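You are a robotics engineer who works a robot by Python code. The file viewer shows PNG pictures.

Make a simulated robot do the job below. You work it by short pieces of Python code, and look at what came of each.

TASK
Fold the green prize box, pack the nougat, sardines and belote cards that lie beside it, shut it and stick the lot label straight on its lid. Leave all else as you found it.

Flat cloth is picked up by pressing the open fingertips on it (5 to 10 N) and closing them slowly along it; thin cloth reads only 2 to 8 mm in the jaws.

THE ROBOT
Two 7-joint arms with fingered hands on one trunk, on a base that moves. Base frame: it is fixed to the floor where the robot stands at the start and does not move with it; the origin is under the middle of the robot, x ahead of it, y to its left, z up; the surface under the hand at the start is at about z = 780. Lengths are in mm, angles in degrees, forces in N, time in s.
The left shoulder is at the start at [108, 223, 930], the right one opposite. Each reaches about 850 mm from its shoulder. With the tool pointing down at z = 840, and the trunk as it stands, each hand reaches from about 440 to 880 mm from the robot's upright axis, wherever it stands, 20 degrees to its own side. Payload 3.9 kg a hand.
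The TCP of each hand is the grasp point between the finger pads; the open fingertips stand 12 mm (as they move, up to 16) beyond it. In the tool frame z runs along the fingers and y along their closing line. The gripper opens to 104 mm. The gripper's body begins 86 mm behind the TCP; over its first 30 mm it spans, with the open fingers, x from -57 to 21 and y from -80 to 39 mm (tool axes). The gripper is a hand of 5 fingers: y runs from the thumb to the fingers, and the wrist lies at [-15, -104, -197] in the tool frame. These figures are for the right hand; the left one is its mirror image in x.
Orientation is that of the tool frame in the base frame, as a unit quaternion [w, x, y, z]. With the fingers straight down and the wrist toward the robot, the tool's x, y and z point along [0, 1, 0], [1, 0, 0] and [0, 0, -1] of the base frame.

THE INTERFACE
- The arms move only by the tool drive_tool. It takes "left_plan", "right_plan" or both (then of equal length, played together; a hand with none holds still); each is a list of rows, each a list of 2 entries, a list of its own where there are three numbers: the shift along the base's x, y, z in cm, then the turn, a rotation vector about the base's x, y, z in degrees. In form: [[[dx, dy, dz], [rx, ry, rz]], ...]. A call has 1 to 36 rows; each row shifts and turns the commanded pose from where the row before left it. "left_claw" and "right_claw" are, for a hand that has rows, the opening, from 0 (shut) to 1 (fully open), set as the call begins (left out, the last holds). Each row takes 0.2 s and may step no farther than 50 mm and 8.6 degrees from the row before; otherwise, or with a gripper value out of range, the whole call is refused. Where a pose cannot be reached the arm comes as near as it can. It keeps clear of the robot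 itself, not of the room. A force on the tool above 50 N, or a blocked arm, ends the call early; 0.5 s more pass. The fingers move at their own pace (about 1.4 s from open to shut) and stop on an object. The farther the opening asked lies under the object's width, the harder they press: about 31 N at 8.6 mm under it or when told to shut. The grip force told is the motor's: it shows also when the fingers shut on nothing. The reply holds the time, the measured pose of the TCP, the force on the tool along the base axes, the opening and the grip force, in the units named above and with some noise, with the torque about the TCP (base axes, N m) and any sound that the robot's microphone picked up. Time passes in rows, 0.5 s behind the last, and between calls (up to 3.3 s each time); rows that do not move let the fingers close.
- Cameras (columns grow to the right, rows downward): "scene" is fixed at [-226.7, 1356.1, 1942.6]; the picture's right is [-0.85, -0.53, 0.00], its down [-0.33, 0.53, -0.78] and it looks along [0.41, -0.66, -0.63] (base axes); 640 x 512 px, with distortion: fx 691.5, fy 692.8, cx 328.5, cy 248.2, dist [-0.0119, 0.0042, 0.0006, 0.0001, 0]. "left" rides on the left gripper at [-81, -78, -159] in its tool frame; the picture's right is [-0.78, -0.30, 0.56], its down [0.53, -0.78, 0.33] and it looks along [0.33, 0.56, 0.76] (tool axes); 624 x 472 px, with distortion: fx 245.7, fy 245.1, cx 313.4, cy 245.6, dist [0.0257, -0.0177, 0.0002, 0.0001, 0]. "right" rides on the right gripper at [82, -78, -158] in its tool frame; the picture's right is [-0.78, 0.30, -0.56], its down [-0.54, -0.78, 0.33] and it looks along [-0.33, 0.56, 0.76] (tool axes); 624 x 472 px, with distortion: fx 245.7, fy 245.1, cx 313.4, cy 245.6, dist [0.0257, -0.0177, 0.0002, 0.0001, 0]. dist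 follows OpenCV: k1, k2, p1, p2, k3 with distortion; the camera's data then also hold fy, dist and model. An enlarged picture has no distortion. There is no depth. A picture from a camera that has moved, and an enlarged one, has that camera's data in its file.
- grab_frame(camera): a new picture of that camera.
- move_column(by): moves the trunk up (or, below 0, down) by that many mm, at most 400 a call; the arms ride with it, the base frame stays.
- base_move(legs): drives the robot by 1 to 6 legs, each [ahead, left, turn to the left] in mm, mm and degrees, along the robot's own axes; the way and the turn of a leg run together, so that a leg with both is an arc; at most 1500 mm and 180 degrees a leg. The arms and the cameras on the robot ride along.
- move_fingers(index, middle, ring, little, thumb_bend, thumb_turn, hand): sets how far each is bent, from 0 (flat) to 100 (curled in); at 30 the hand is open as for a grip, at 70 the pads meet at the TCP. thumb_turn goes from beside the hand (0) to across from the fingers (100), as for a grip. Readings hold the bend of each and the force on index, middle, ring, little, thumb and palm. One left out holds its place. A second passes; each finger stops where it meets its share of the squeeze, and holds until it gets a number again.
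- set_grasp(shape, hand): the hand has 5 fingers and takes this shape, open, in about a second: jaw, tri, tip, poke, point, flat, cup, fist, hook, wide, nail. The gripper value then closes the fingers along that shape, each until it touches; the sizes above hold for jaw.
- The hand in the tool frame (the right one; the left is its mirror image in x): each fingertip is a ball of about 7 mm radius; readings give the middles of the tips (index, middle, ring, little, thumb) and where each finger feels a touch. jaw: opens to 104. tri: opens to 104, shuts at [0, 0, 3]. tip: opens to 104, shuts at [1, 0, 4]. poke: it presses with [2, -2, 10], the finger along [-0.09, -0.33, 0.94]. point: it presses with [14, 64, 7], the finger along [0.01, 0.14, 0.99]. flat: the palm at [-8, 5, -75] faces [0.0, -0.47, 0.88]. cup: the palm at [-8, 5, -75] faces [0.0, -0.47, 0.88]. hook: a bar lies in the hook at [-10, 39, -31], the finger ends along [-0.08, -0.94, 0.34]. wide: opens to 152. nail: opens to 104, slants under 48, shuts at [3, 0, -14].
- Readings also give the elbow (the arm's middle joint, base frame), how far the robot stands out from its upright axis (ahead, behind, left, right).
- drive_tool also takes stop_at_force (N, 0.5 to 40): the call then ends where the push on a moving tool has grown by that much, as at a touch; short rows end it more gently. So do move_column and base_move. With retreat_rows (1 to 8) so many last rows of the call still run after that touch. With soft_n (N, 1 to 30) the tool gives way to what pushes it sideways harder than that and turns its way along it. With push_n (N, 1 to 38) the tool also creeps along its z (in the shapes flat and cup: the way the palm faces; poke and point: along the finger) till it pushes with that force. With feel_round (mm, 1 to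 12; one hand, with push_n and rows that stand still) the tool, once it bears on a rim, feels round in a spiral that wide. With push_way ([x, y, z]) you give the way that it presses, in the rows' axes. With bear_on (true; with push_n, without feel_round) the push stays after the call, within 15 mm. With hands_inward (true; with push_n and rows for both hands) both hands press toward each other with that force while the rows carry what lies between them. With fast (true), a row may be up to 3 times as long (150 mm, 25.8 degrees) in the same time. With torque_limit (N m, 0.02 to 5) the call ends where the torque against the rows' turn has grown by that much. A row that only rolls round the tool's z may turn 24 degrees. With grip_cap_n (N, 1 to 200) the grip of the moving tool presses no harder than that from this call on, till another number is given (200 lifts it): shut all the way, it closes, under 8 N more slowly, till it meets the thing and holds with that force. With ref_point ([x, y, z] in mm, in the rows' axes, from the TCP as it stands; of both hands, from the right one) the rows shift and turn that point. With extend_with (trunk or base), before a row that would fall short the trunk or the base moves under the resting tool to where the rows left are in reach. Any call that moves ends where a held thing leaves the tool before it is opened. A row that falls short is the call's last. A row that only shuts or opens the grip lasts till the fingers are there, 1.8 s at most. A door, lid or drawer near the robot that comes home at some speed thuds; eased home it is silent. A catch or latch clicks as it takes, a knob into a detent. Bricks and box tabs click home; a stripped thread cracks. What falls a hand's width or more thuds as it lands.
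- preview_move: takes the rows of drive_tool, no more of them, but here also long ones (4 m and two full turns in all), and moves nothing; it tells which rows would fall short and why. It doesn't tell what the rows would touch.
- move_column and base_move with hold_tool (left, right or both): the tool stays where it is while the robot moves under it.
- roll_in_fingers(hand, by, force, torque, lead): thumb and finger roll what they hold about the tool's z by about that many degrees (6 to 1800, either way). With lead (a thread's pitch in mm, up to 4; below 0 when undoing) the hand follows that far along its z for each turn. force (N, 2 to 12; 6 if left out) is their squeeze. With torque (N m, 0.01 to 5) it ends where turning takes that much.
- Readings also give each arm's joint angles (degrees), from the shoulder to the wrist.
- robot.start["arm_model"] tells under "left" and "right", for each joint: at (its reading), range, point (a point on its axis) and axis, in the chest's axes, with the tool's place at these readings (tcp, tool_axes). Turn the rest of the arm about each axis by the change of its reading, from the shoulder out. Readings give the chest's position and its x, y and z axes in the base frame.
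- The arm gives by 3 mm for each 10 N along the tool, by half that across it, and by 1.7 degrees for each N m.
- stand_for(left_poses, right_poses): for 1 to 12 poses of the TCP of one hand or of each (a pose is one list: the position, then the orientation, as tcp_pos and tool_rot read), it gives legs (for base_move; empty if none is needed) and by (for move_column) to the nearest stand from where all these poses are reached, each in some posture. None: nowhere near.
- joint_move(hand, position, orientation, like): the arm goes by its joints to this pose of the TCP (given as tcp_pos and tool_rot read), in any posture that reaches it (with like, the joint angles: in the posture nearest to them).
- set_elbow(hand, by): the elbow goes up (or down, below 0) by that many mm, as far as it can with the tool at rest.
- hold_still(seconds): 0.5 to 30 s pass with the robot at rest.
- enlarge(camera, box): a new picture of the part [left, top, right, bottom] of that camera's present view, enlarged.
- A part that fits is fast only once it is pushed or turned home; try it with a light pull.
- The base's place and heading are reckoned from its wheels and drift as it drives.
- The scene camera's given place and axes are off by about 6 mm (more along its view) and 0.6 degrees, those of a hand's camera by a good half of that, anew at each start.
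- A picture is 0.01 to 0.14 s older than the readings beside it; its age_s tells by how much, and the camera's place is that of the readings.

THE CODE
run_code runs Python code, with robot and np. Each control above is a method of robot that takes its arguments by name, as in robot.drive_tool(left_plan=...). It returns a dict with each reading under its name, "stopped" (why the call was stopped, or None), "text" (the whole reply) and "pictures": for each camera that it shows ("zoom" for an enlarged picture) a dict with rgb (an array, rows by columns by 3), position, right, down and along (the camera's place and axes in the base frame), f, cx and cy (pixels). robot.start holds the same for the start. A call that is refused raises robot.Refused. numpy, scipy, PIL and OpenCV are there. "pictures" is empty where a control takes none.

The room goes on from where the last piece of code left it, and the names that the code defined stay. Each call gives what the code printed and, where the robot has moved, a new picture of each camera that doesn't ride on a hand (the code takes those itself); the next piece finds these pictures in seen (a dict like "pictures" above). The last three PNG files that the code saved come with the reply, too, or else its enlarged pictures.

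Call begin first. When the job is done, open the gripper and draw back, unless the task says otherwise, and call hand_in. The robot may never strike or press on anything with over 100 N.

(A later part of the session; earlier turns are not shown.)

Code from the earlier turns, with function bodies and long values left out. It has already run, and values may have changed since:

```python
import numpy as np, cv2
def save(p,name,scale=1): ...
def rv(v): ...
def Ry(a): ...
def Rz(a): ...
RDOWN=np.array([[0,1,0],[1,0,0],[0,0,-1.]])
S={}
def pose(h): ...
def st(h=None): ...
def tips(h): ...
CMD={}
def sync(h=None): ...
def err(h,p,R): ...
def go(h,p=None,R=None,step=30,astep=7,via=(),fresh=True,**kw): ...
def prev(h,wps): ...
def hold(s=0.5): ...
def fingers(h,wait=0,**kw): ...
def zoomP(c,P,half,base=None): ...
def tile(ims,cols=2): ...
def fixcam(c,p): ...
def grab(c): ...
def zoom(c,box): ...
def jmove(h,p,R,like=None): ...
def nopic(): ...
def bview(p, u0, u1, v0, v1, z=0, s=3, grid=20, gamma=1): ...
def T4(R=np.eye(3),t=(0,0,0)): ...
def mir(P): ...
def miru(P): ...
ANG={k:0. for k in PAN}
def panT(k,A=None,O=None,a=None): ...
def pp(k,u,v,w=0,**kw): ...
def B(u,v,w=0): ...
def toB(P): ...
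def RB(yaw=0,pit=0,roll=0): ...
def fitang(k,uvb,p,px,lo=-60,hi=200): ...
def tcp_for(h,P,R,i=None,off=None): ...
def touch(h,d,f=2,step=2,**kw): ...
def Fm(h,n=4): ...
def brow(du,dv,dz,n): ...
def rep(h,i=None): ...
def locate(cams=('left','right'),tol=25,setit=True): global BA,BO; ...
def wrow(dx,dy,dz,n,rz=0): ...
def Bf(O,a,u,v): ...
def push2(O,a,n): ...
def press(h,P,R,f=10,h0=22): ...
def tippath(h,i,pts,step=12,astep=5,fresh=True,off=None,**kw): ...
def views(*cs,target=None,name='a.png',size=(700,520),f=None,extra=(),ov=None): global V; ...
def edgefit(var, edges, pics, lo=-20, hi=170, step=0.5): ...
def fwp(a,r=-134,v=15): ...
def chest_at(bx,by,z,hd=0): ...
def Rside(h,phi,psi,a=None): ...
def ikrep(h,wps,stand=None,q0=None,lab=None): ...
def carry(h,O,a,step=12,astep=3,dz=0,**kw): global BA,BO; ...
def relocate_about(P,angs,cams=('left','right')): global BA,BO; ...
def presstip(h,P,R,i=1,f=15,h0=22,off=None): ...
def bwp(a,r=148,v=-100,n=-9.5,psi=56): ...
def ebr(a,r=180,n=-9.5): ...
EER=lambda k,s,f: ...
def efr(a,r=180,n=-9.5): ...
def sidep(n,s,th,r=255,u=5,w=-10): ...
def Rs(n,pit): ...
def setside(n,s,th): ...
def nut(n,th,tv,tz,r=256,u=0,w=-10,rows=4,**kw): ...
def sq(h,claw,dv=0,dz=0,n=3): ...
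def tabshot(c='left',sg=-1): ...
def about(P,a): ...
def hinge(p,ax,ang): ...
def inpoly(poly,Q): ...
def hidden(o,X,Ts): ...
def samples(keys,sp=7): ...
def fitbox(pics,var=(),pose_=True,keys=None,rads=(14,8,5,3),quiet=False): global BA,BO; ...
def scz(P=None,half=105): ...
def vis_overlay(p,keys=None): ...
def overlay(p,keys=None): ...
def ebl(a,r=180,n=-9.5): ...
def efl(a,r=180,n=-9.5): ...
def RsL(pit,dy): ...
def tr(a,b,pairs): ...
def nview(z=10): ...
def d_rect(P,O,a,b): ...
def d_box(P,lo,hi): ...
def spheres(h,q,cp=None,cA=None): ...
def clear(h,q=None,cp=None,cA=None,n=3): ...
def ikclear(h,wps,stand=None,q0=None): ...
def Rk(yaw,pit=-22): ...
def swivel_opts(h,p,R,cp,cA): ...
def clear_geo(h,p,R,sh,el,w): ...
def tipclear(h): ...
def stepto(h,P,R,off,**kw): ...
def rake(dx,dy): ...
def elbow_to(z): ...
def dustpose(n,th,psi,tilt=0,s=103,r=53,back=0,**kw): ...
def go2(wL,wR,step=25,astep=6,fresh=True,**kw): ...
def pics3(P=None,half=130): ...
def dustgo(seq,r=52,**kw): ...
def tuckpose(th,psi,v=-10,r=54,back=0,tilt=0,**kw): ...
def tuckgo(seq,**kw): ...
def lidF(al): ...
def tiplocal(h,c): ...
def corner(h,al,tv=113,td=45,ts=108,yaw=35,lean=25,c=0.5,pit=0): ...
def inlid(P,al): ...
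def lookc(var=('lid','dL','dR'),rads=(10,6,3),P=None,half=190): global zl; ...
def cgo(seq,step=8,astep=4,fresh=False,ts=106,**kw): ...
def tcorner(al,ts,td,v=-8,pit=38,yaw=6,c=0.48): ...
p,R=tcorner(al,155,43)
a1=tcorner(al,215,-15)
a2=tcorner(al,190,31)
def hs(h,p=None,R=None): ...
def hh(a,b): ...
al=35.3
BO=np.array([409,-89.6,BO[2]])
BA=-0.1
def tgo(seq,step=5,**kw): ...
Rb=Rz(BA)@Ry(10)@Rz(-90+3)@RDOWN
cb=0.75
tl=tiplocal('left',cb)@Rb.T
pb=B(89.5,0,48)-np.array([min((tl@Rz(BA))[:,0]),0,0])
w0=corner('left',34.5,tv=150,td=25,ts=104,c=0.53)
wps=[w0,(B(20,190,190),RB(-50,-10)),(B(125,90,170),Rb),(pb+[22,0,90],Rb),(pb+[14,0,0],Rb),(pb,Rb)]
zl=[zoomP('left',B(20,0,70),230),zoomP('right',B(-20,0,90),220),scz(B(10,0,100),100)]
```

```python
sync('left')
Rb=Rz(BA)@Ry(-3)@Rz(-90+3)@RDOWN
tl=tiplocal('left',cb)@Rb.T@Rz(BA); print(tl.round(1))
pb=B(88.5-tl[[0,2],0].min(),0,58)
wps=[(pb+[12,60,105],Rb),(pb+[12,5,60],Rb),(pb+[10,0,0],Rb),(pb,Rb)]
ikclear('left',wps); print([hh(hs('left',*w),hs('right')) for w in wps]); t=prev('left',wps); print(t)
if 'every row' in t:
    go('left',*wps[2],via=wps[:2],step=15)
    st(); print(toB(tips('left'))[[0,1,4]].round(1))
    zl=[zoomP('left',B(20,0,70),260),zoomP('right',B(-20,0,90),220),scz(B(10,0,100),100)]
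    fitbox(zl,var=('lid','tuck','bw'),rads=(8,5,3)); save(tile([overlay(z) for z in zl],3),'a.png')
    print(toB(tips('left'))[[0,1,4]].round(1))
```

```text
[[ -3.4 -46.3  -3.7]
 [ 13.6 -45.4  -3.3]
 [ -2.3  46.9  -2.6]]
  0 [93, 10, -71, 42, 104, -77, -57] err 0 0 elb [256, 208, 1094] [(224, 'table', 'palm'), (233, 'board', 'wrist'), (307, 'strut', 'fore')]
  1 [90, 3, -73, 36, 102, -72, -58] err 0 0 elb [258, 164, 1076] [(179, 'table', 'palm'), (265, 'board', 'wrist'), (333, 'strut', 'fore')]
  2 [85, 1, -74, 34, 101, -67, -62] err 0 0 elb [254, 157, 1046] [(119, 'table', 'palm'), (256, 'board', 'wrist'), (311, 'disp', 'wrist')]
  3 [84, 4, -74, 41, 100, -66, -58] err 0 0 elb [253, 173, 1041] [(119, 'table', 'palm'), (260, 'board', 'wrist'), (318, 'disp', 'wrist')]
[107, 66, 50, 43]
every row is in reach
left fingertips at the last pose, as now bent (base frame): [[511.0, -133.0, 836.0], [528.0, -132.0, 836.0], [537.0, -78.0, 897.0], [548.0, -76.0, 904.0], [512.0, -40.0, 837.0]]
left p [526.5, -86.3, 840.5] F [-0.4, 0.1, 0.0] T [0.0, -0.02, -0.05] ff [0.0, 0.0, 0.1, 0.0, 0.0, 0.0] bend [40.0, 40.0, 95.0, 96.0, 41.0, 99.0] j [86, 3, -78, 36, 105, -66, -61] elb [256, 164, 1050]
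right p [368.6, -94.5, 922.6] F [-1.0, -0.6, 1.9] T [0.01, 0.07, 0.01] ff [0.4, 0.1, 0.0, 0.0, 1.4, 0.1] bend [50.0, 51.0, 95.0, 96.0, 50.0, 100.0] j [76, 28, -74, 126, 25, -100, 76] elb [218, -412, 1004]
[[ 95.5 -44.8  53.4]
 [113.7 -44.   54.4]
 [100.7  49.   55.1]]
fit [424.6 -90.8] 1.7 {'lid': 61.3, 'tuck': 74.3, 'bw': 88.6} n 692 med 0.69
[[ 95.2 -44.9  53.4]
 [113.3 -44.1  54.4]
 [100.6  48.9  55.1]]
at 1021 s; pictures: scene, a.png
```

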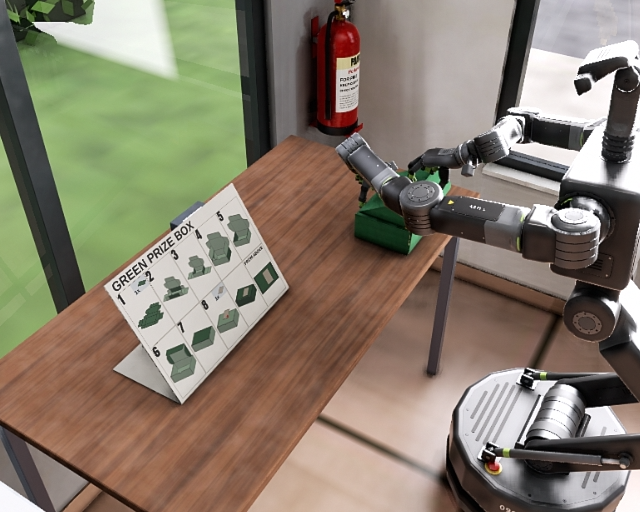

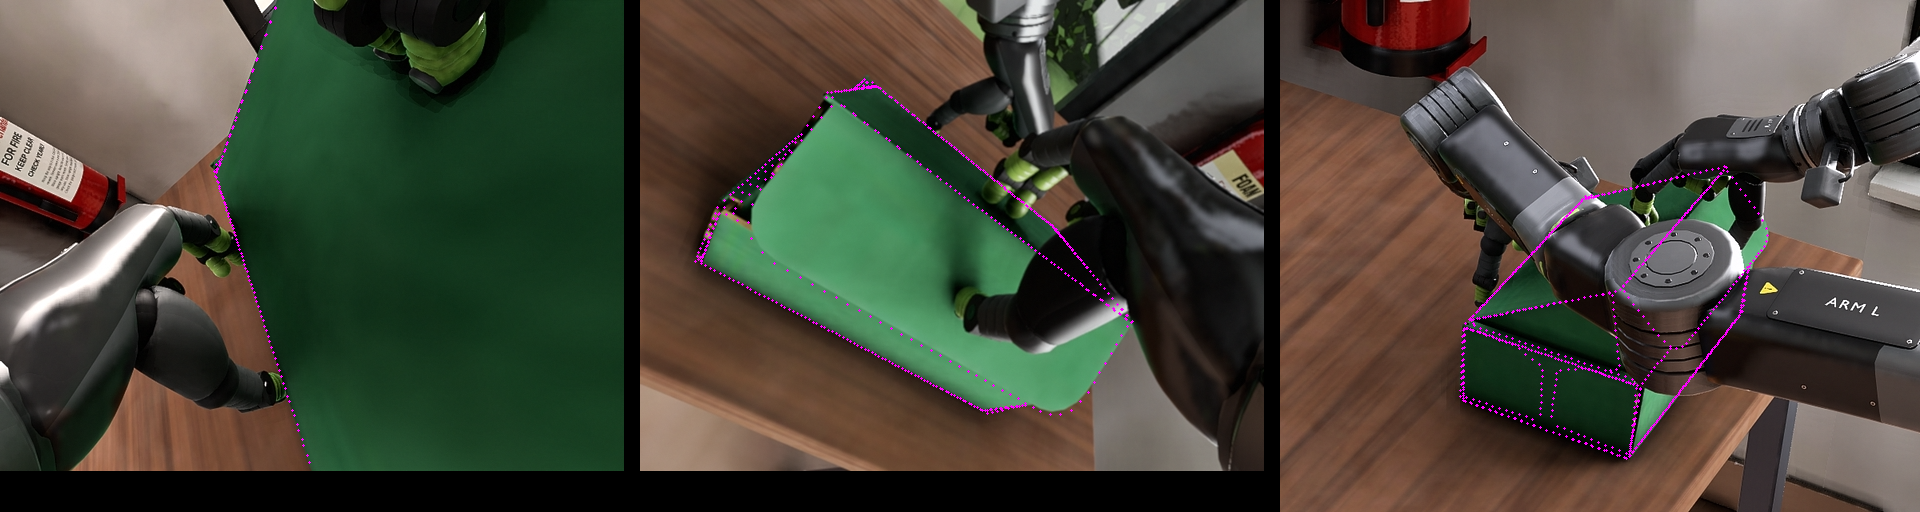

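```python
def lookd(var=('lid','tuck','bw'),rads=(12,6,3)):
    global zl
    zl=[zoomP('left',B(20,0,70),260),zoomP('right',B(-40,0,80),200),scz(B(10,0,80),90)]
    fitbox(zl,var=var,rads=rads); save(tile([overlay(z) for z in zl],3),'a.png'); save(tile(zl,3),'b.png')
    al=180-ANG['bw']-ANG['lid']; print('al',round(al,1),'tip',toB(pp('tuck',381.5,0,-3)).round(1),'wall top',toB(pp('fw',-155.5,0,0)).round(1))
    print('L',toB(tips('left'))[[0,4]].round(1).tolist(),S['left_wrist_force'],S['left_finger forces'])
    print('R',inlid(tips('right')[[0,1,4]],al).round(1).tolist(),S['right_wrist_force'],S['right_finger forces'])
p,R=CMD['left']
go('left',p+[-9,0,0],Rz(2)@R,step=4,fresh=False)
go('left',p+[-24,0,0],Rz(2)@R,step=3,fresh=False)
BO[0]-=14; ANG['tuck']=90; lookd()
```

```text
fit [410.8 -90.2] 2.1 {'lid': 59.0, 'tuck': 93.6, 'bw': 88.8} n 748 med 0.63
al 32.2 tip [-86.   -0.   94.9] wall top [-81.1   0.   75.5]
L [[88.8, -44.6, 54.3], [91.0, 38.3, 55.6]] [4.8, -0.6, 0.5] [3.8, 0.1, 0.1, 0.0, 1.6, 0.0]
R [[115.6, -9.3, 8.9], [115.5, -11.1, -10.1], [159.4, 38.3, -5.3]] [-4.1, 1.4, 1.3] [0.1, 0.0, 0.1, 0.0, 4.3, 0.1]
at 1024 s; pictures: scene, a.png, b.png
```

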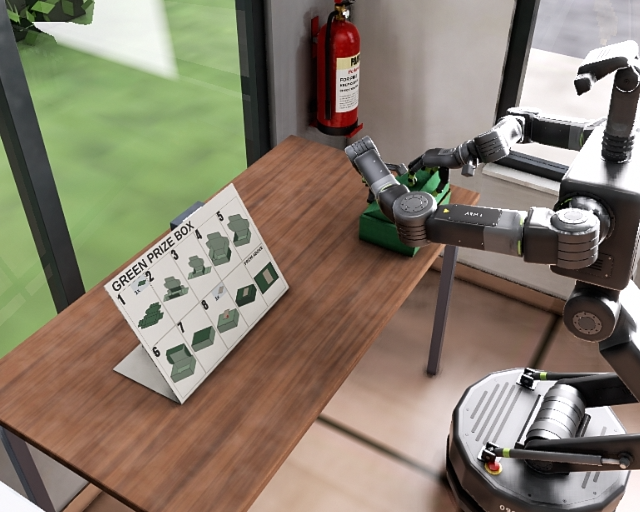

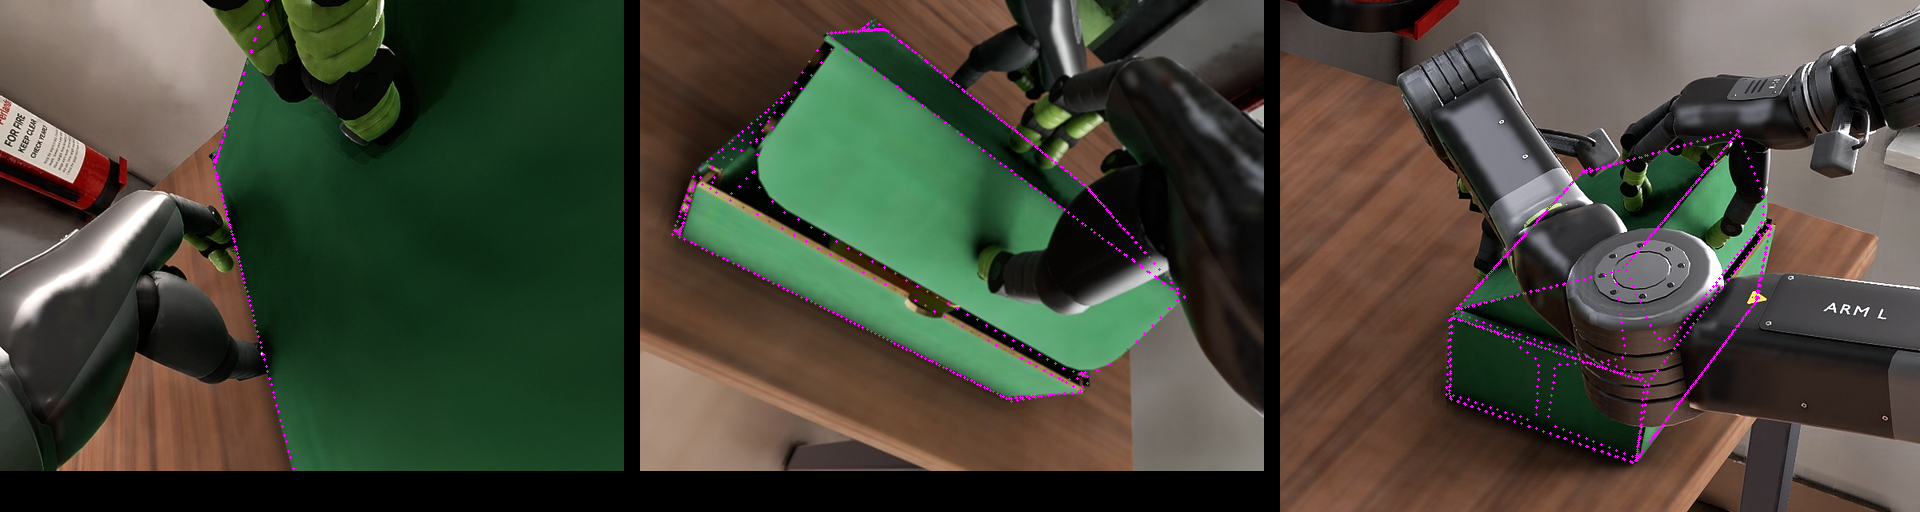

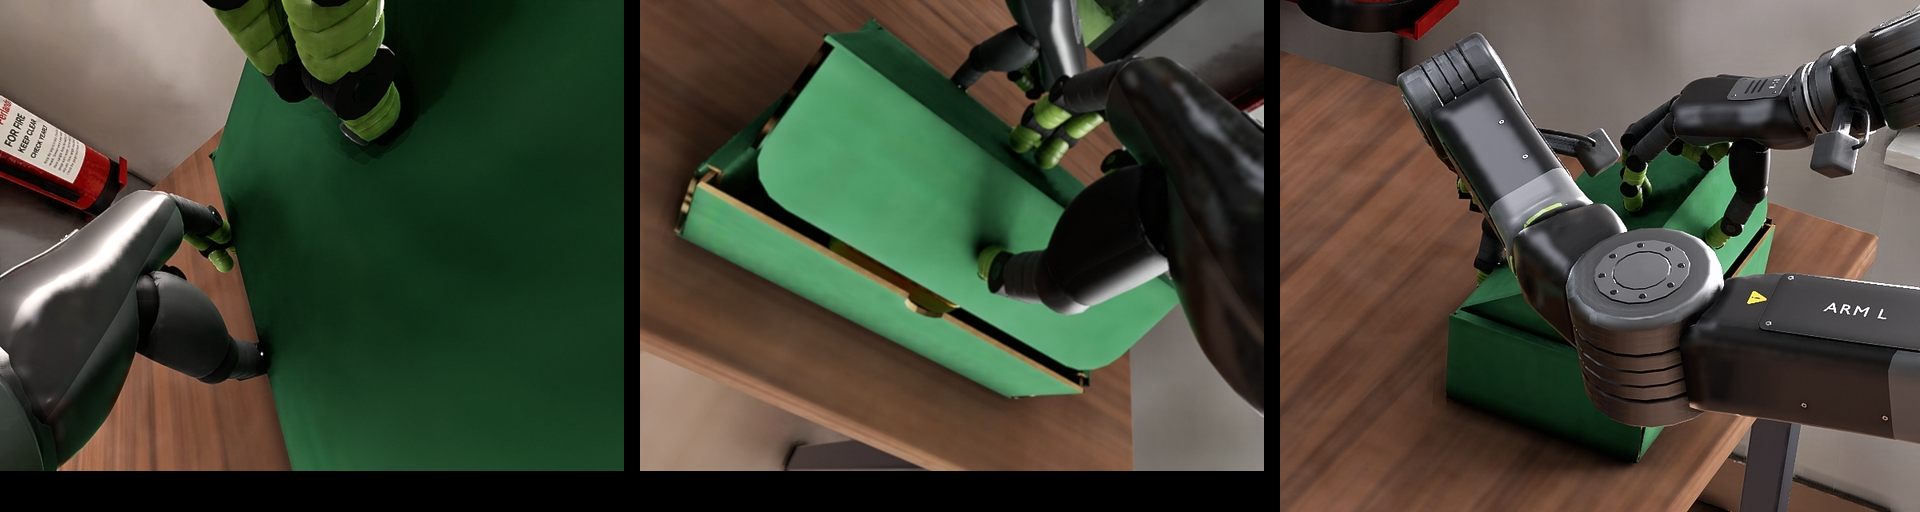

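```python
al=180-ANG['bw']-ANG['lid']
p,R=CMD['right']; print(inlid(p+tiplocal('right',0.48)@R.T,al).round(1).tolist())
def rot_about_hinge(p,R,da):
    H,F=lidF(90); Q=rv(F[:,1]*(-da)); return H+Q@(p-H),Q@R     # da>0 closes
H,F=lidF(al)
p1=p-F[:,2]*7.5
go('right',p1,R,step=2.5,fresh=False)
p2,R2=rot_about_hinge(p1,R,4.5)
go('right',p2,R,step=3,fresh=False)
ANG['tuck']=101; ANG['lid']+=4; lookd(rads=(8,5,3))
```

```text
[[115.6, -9.3, 5.9], [114.6, -10.0, -11.1], [158.8, 38.4, -4.5]]
fit [410.  -89.6] 2.0 {'lid': 63.2, 'tuck': 104.0, 'bw': 88.3} n 724 med 0.6
al 28.5 tip [-74.1  -0.   79.6] wall top [-81.1  -0.   75.5]
L [[89.8, -43.2, 52.4], [90.6, 44.8, 53.0]] [5.5, 0.9, 0.1] [2.9, 0.0, 0.1, 0.0, 2.0, 0.0]
R [[106.3, -7.6, 9.1], [106.6, -9.7, -10.3], [152.9, 37.0, -4.9]] [-2.8, -1.0, 1.9] [1.3, 0.1, 0.1, 0.0, 3.4, 0.0]
at 1026 s; pictures: scene, a.png, b.png
```

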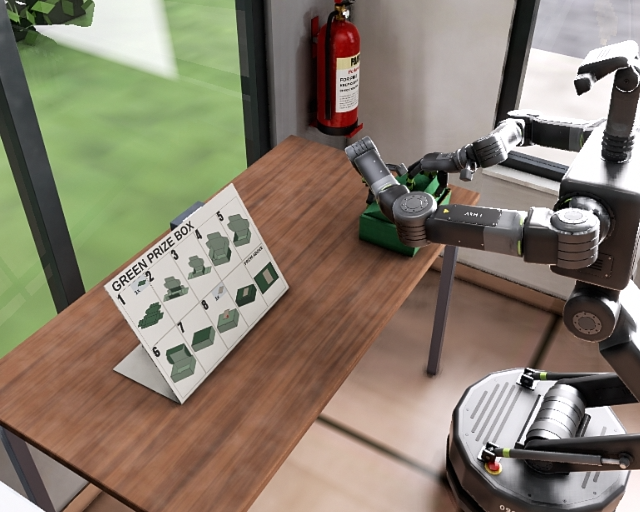

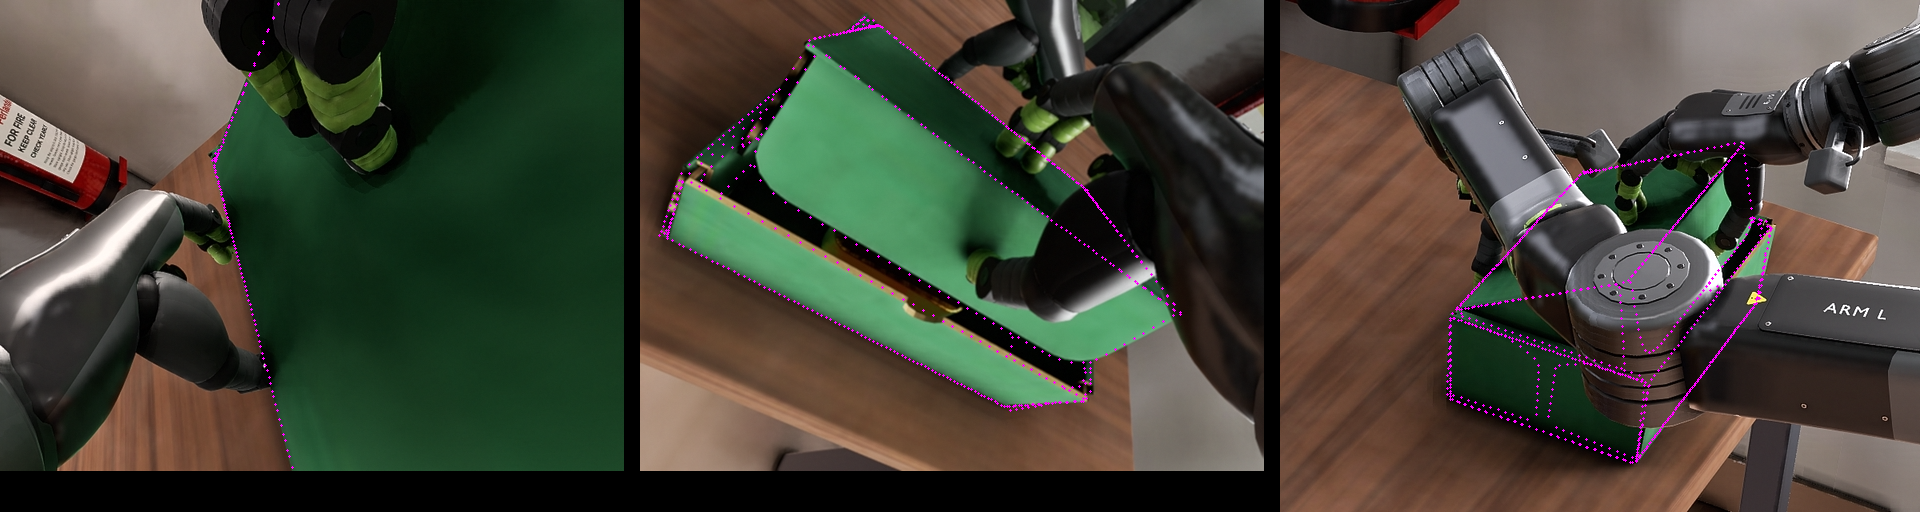

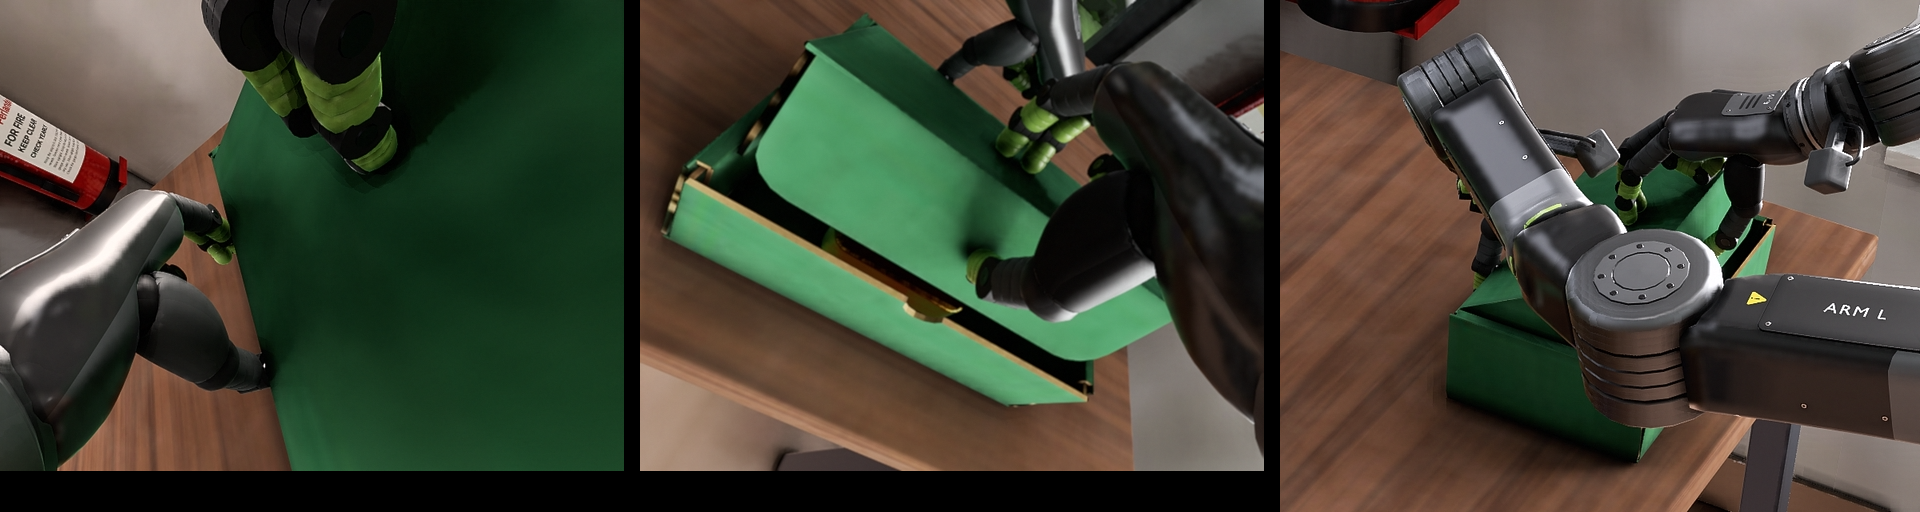

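```python
p,R=CMD['right']; al=180-ANG['bw']-ANG['lid']
p2,R2=rot_about_hinge(p,R,8.5)
go('right',p2,R,step=3,fresh=False,stop_at_force=8)
H,F=lidF(20)
go('right',CMD['right'][0]+F[:,2]*18,R,step=4,fresh=False)
ANG['tuck']=97; ANG['lid']+=8; lookd(rads=(8,5,3))
```

```text
err right (array([1.3, 0.8, 3.7]), array([ 0. , -0.3, -0.1]))
  err right (array([2.4, 1.9, 2.2]), array([ 0. ,  0. , -0.1]))
fit [407.  -90.2] 1.9 {'lid': 73.3, 'tuck': 108.1, 'bw': 88.2} n 707 med 0.71
al 18.5 tip [-67.1   0.   52.3] wall top [-81.1   0.   75.5]
L [[91.3, -45.3, 53.5], [91.5, 44.7, 54.9]] [0.0, -0.8, -0.3] [0.4, 0.0, 0.0, 0.1, 0.4, 0.0]
R [[117.8, -8.1, 9.5], [116.9, -9.0, -7.4], [169.2, 26.5, -3.5]] [1.1, 0.8, 1.6] [0.2, 2.7, 0.0, 0.0, 0.0, 0.0]
at 1030 s; pictures: scene, a.png, b.png
```

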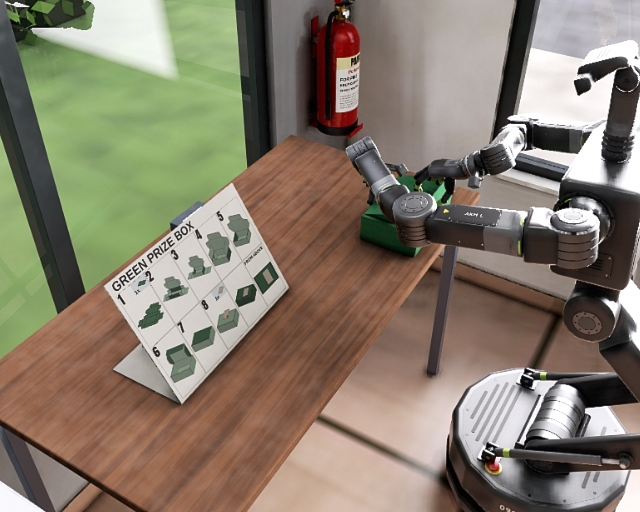

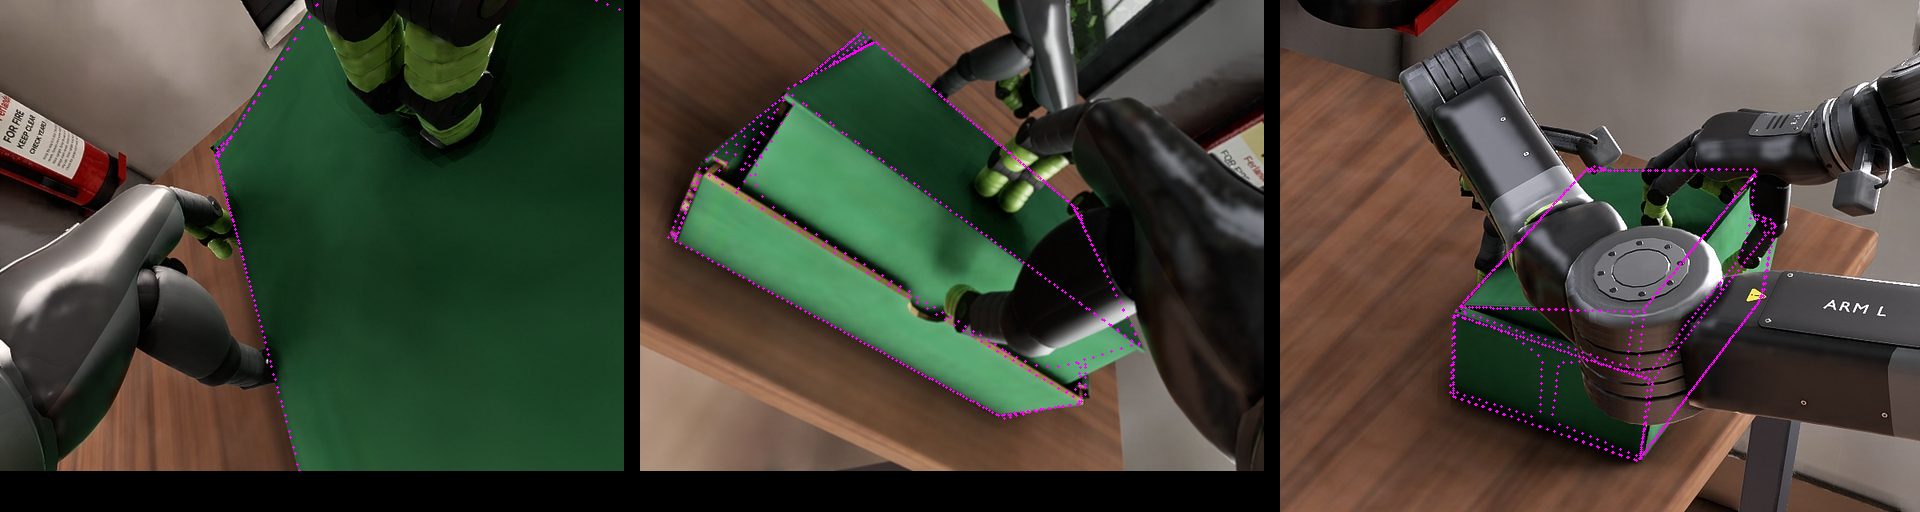

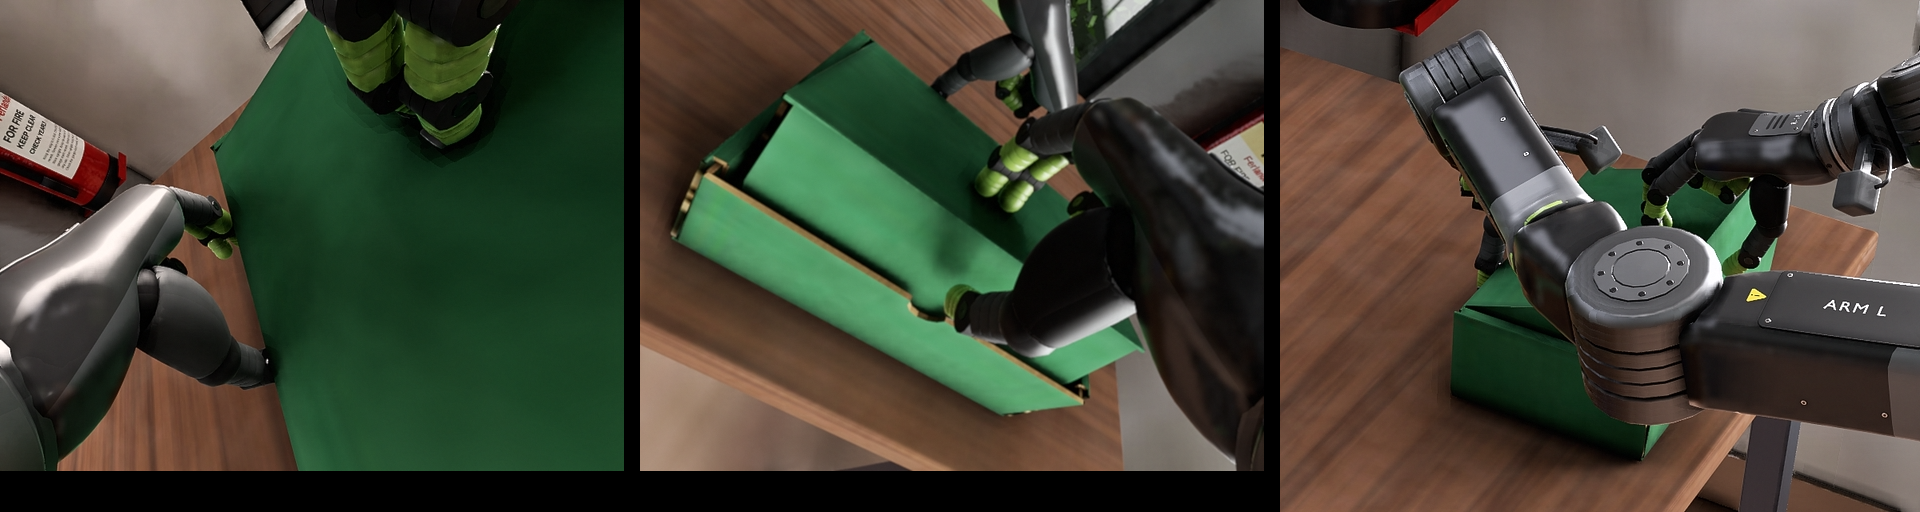

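```python
fingers('right',thumb_bend=25)
print(toB(tips('right'))[[0,1,4]].round(1).tolist())
sync('right'); p,R=CMD['right']; off=np.array(S['right_fingertips'][1]); 
Rn=RB(8,-14)
def lidpt(al,s,d,v): H,F=lidF(al); return H+F@np.array([-d,v,s])
r=tippath('right',1,[(lidpt(14,119,-8.5,-8),Rn),(lidpt(9,120,-8.5,-8),Rn),(lidpt(4,120,-8.5,-8),Rn)],step=4,astep=3,stop_at_force=12)
ANG['tuck']=90; ANG['lid']=180-ANG['bw']-5; lookd(var=('lid','bw','fw'),rads=(8,5,3))
```

```text
[[-29.1, 9.2, 120.5], [-27.3, -7.2, 120.9], [-116.4, -10.8, 96.4]]
STOPPED: stopped in row 8 (left hand): the held thing left the tool; the commanded pose is now the measured one
fit [404.7 -90.9] 1.7 {'lid': 83.1, 'bw': 87.2, 'fw': 89.0} n 675 med 0.78
al 9.7 tip [-83.1   0.   30.6] wall top [-78.3   0.   75.5]
L [[92.3, -45.7, 53.1], [93.6, 47.5, 54.2]] [-0.6, 0.2, 0.0] [0.1, 0.1, 0.0, 0.0, 0.0, 0.0]
R [[121.9, -5.7, 9.0], [121.2, -4.9, -7.7], [206.3, 28.7, -16.0]] [0.8, 0.0, -0.5] [0.0, 0.0, 0.0, 0.1, 0.0, 0.0]
at 1033 s; pictures: scene, a.png, b.png
```

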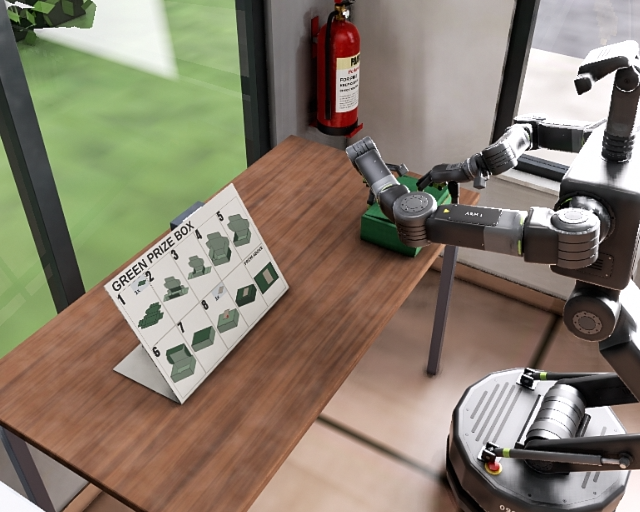

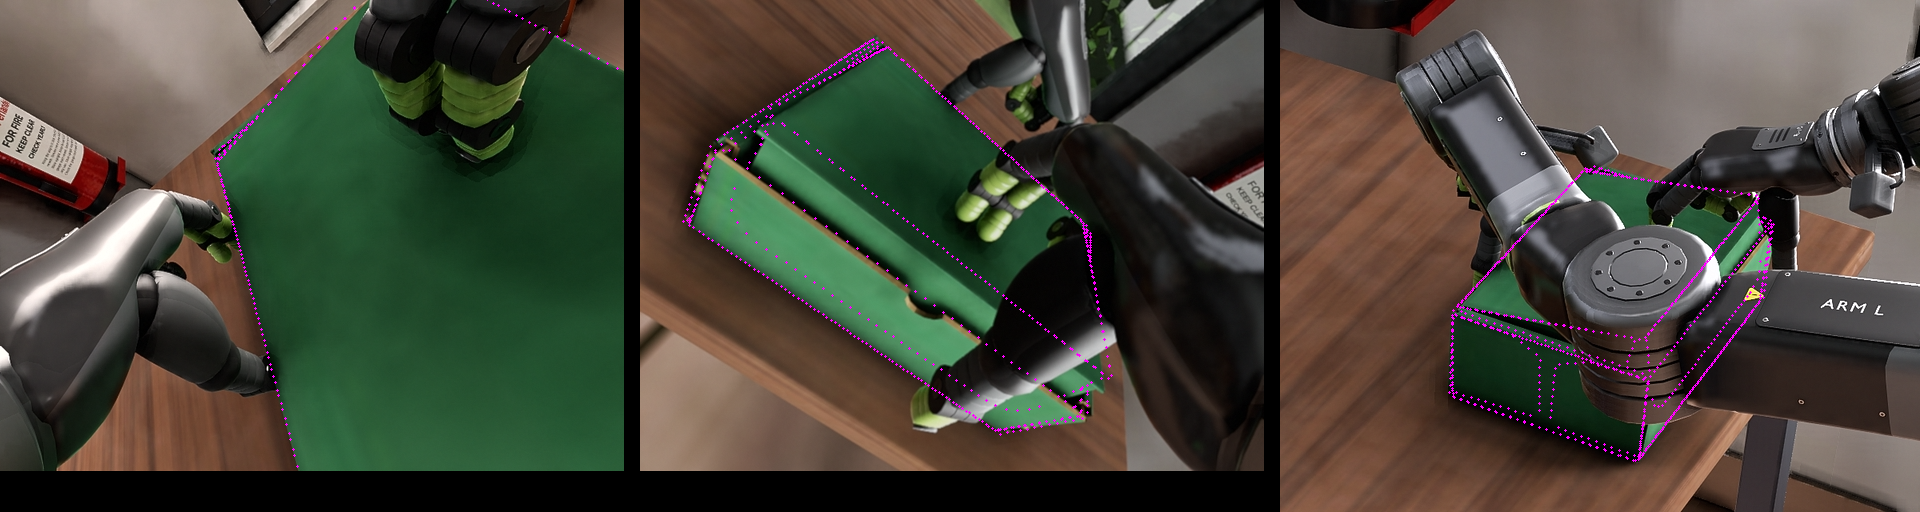

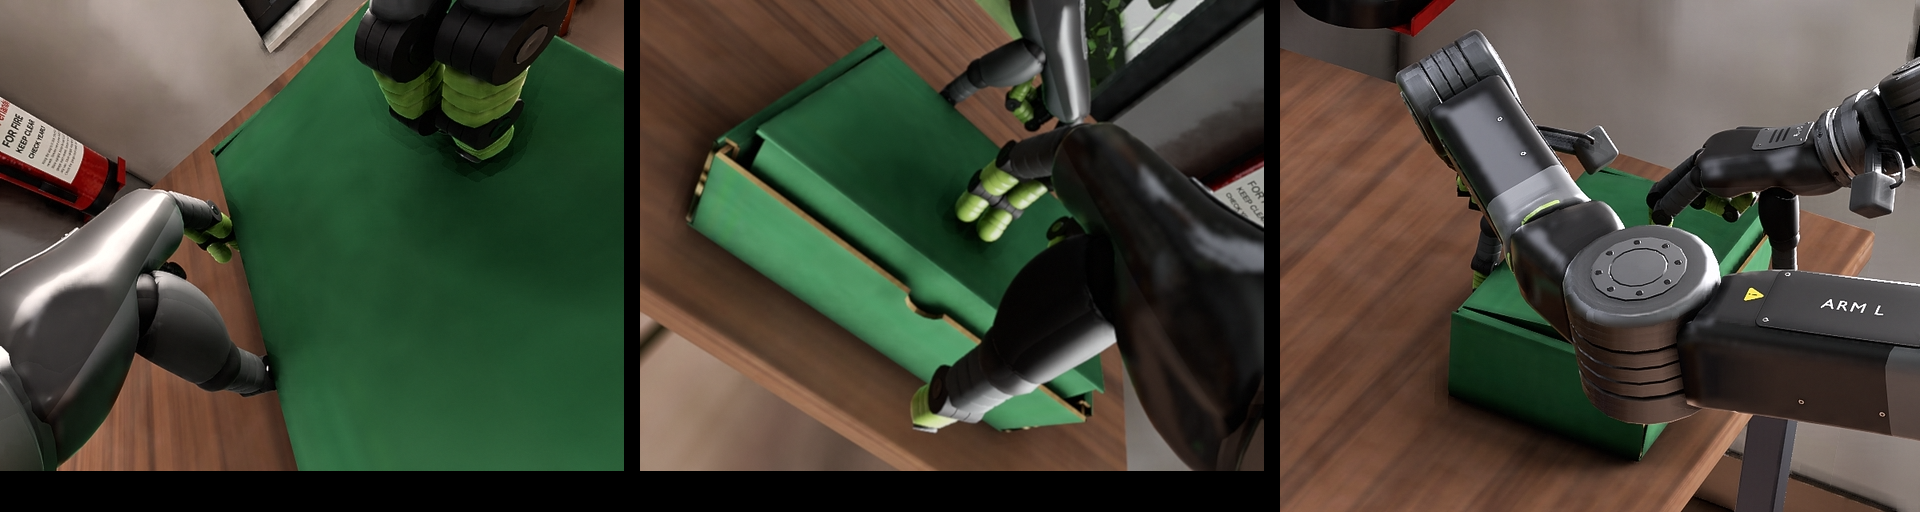

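```python
sync(); p,R=CMD['left']
go('left',B(20,200,175),RB(-60,-20),via=[(p+[8,10,30],R),(p+[8,70,110],R)])
ANG['fw']=86.5; ANG['bw']=88.3; ANG['lid']=85; ANG['tuck']=86; BO[0]=407
def looke(var=('lid','bw','fw'),rads=(8,5,3),half=170):
    global zl
    zl=[zoomP('left',B(0,0,60),half),zoomP('right',B(-30,0,70),200),scz(B(0,0,60),80)]
    fitbox(zl,var=var,rads=rads,keys=['base','fw','bw','lid','sL','sR']); save(tile([overlay(z,['base','fw','bw','lid','sL','sR']) for z in zl],3),'a.png'); save(tile(zl,3),'b.png')
    al=180-ANG['bw']-ANG['lid']; print('al',round(al,1))
    print('R',toB(tips('right')[[0,1,4]]).round(1).tolist(),S['right_wrist_force'],S['right_finger forces'])
r=touch('right',(0,0,-24),f=9,step=2); print(S['right_wrist_force'])
ANG['lid']=91.5; looke()
```

```text
[-0.4, -0.2, 6.1]
fit [405.4 -89.9] 1.8 {'lid': 98.7, 'bw': 88.5, 'fw': 88.3} n 756 med 1.11
al -7.2
R [[-37.1, 6.8, 82.3], [-37.4, -10.1, 82.6], [-126.0, -17.9, 62.0]] [-0.4, -0.2, 6.1] [0.0, 6.0, 0.0, 0.0, 0.1, 0.1]
at 1038 s; pictures: scene, a.png, b.png
```

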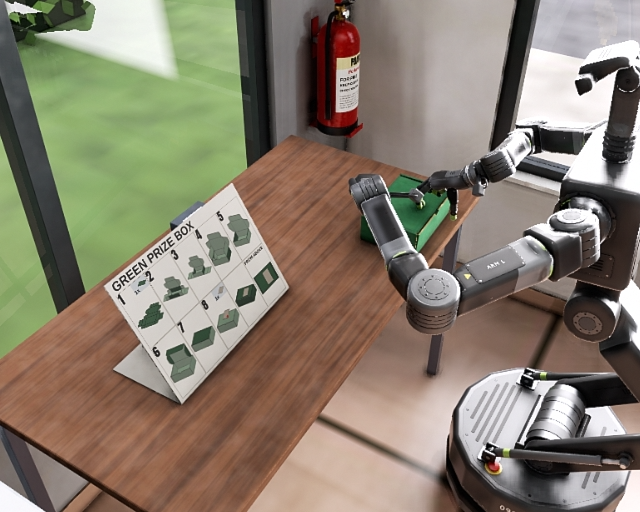

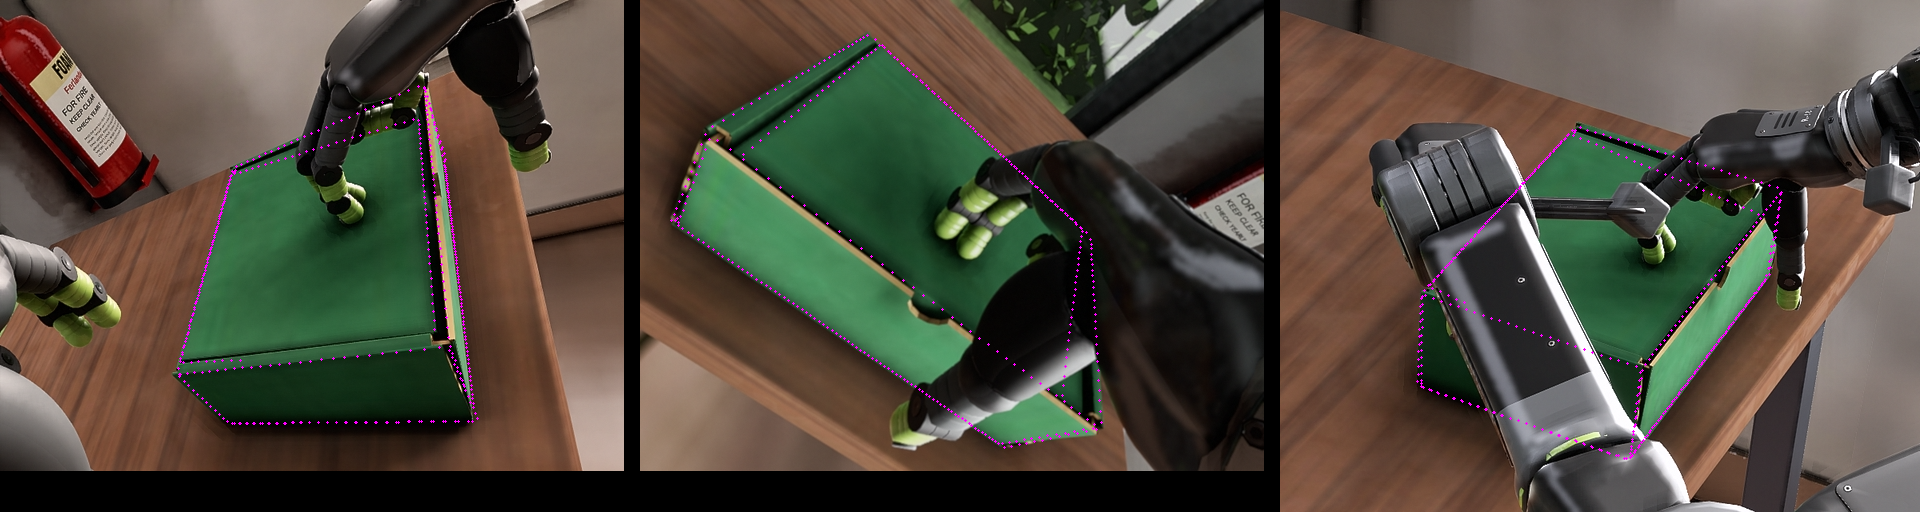

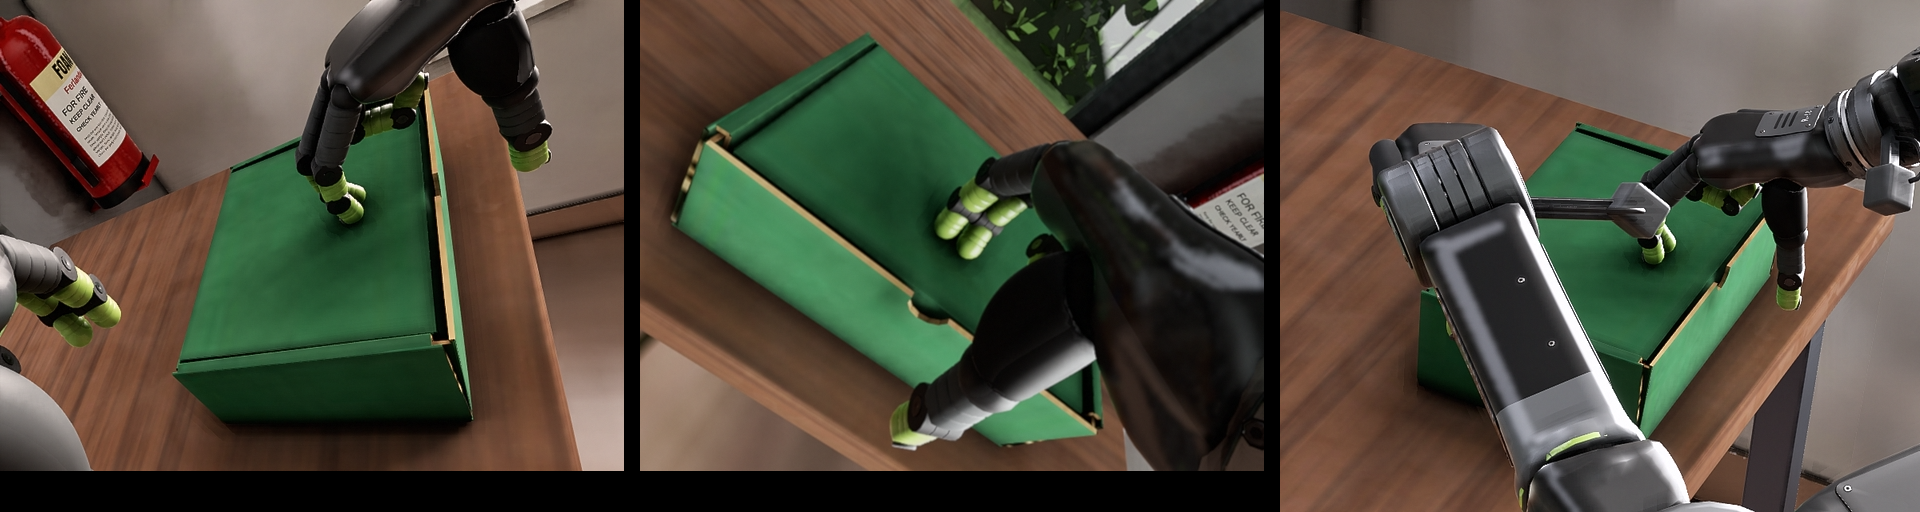

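```python
for i in range(3):
    r=hold(10); print(r.get('right_mean force'),S['right_finger forces'])
sync('right'); p,R=CMD['right']
go('right',p+[0,0,12],R,step=3); go('right',p+[-10,-20,70],R,step=15)
hold(3)
ANG['lid']=91.5; ANG['bw']=88; ANG['fw']=86.5
zl=[zoomP('left',B(-10,40,60),130),zoomP('right',B(-10,0,70),170),scz(B(0,0,60),60)]
save(tile(zl,3),'b.png')
save(tile([zoomP('left',B(-75,115,65),50),zoomP('left',B(75,115,65),50),zoomP('right',B(-75,115,70),50)],3),'c.png')
```

```text
[-0.56, -0.04, 5.99] [0.1, 5.9, 0.0, 0.0, 0.0, 0.0]
[-0.32, -0.04, 6.0] [0.0, 6.0, 0.0, 0.0, 0.0, 0.0]
[-0.3, 0.08, 5.96] [0.0, 6.0, 0.1, 0.1, 0.0, 0.1]
  err right (array([-1.1,  1.7, -2.4]), array([0. , 0.6, 0.1]))
at 1074 s; pictures: scene, b.png, c.png
```

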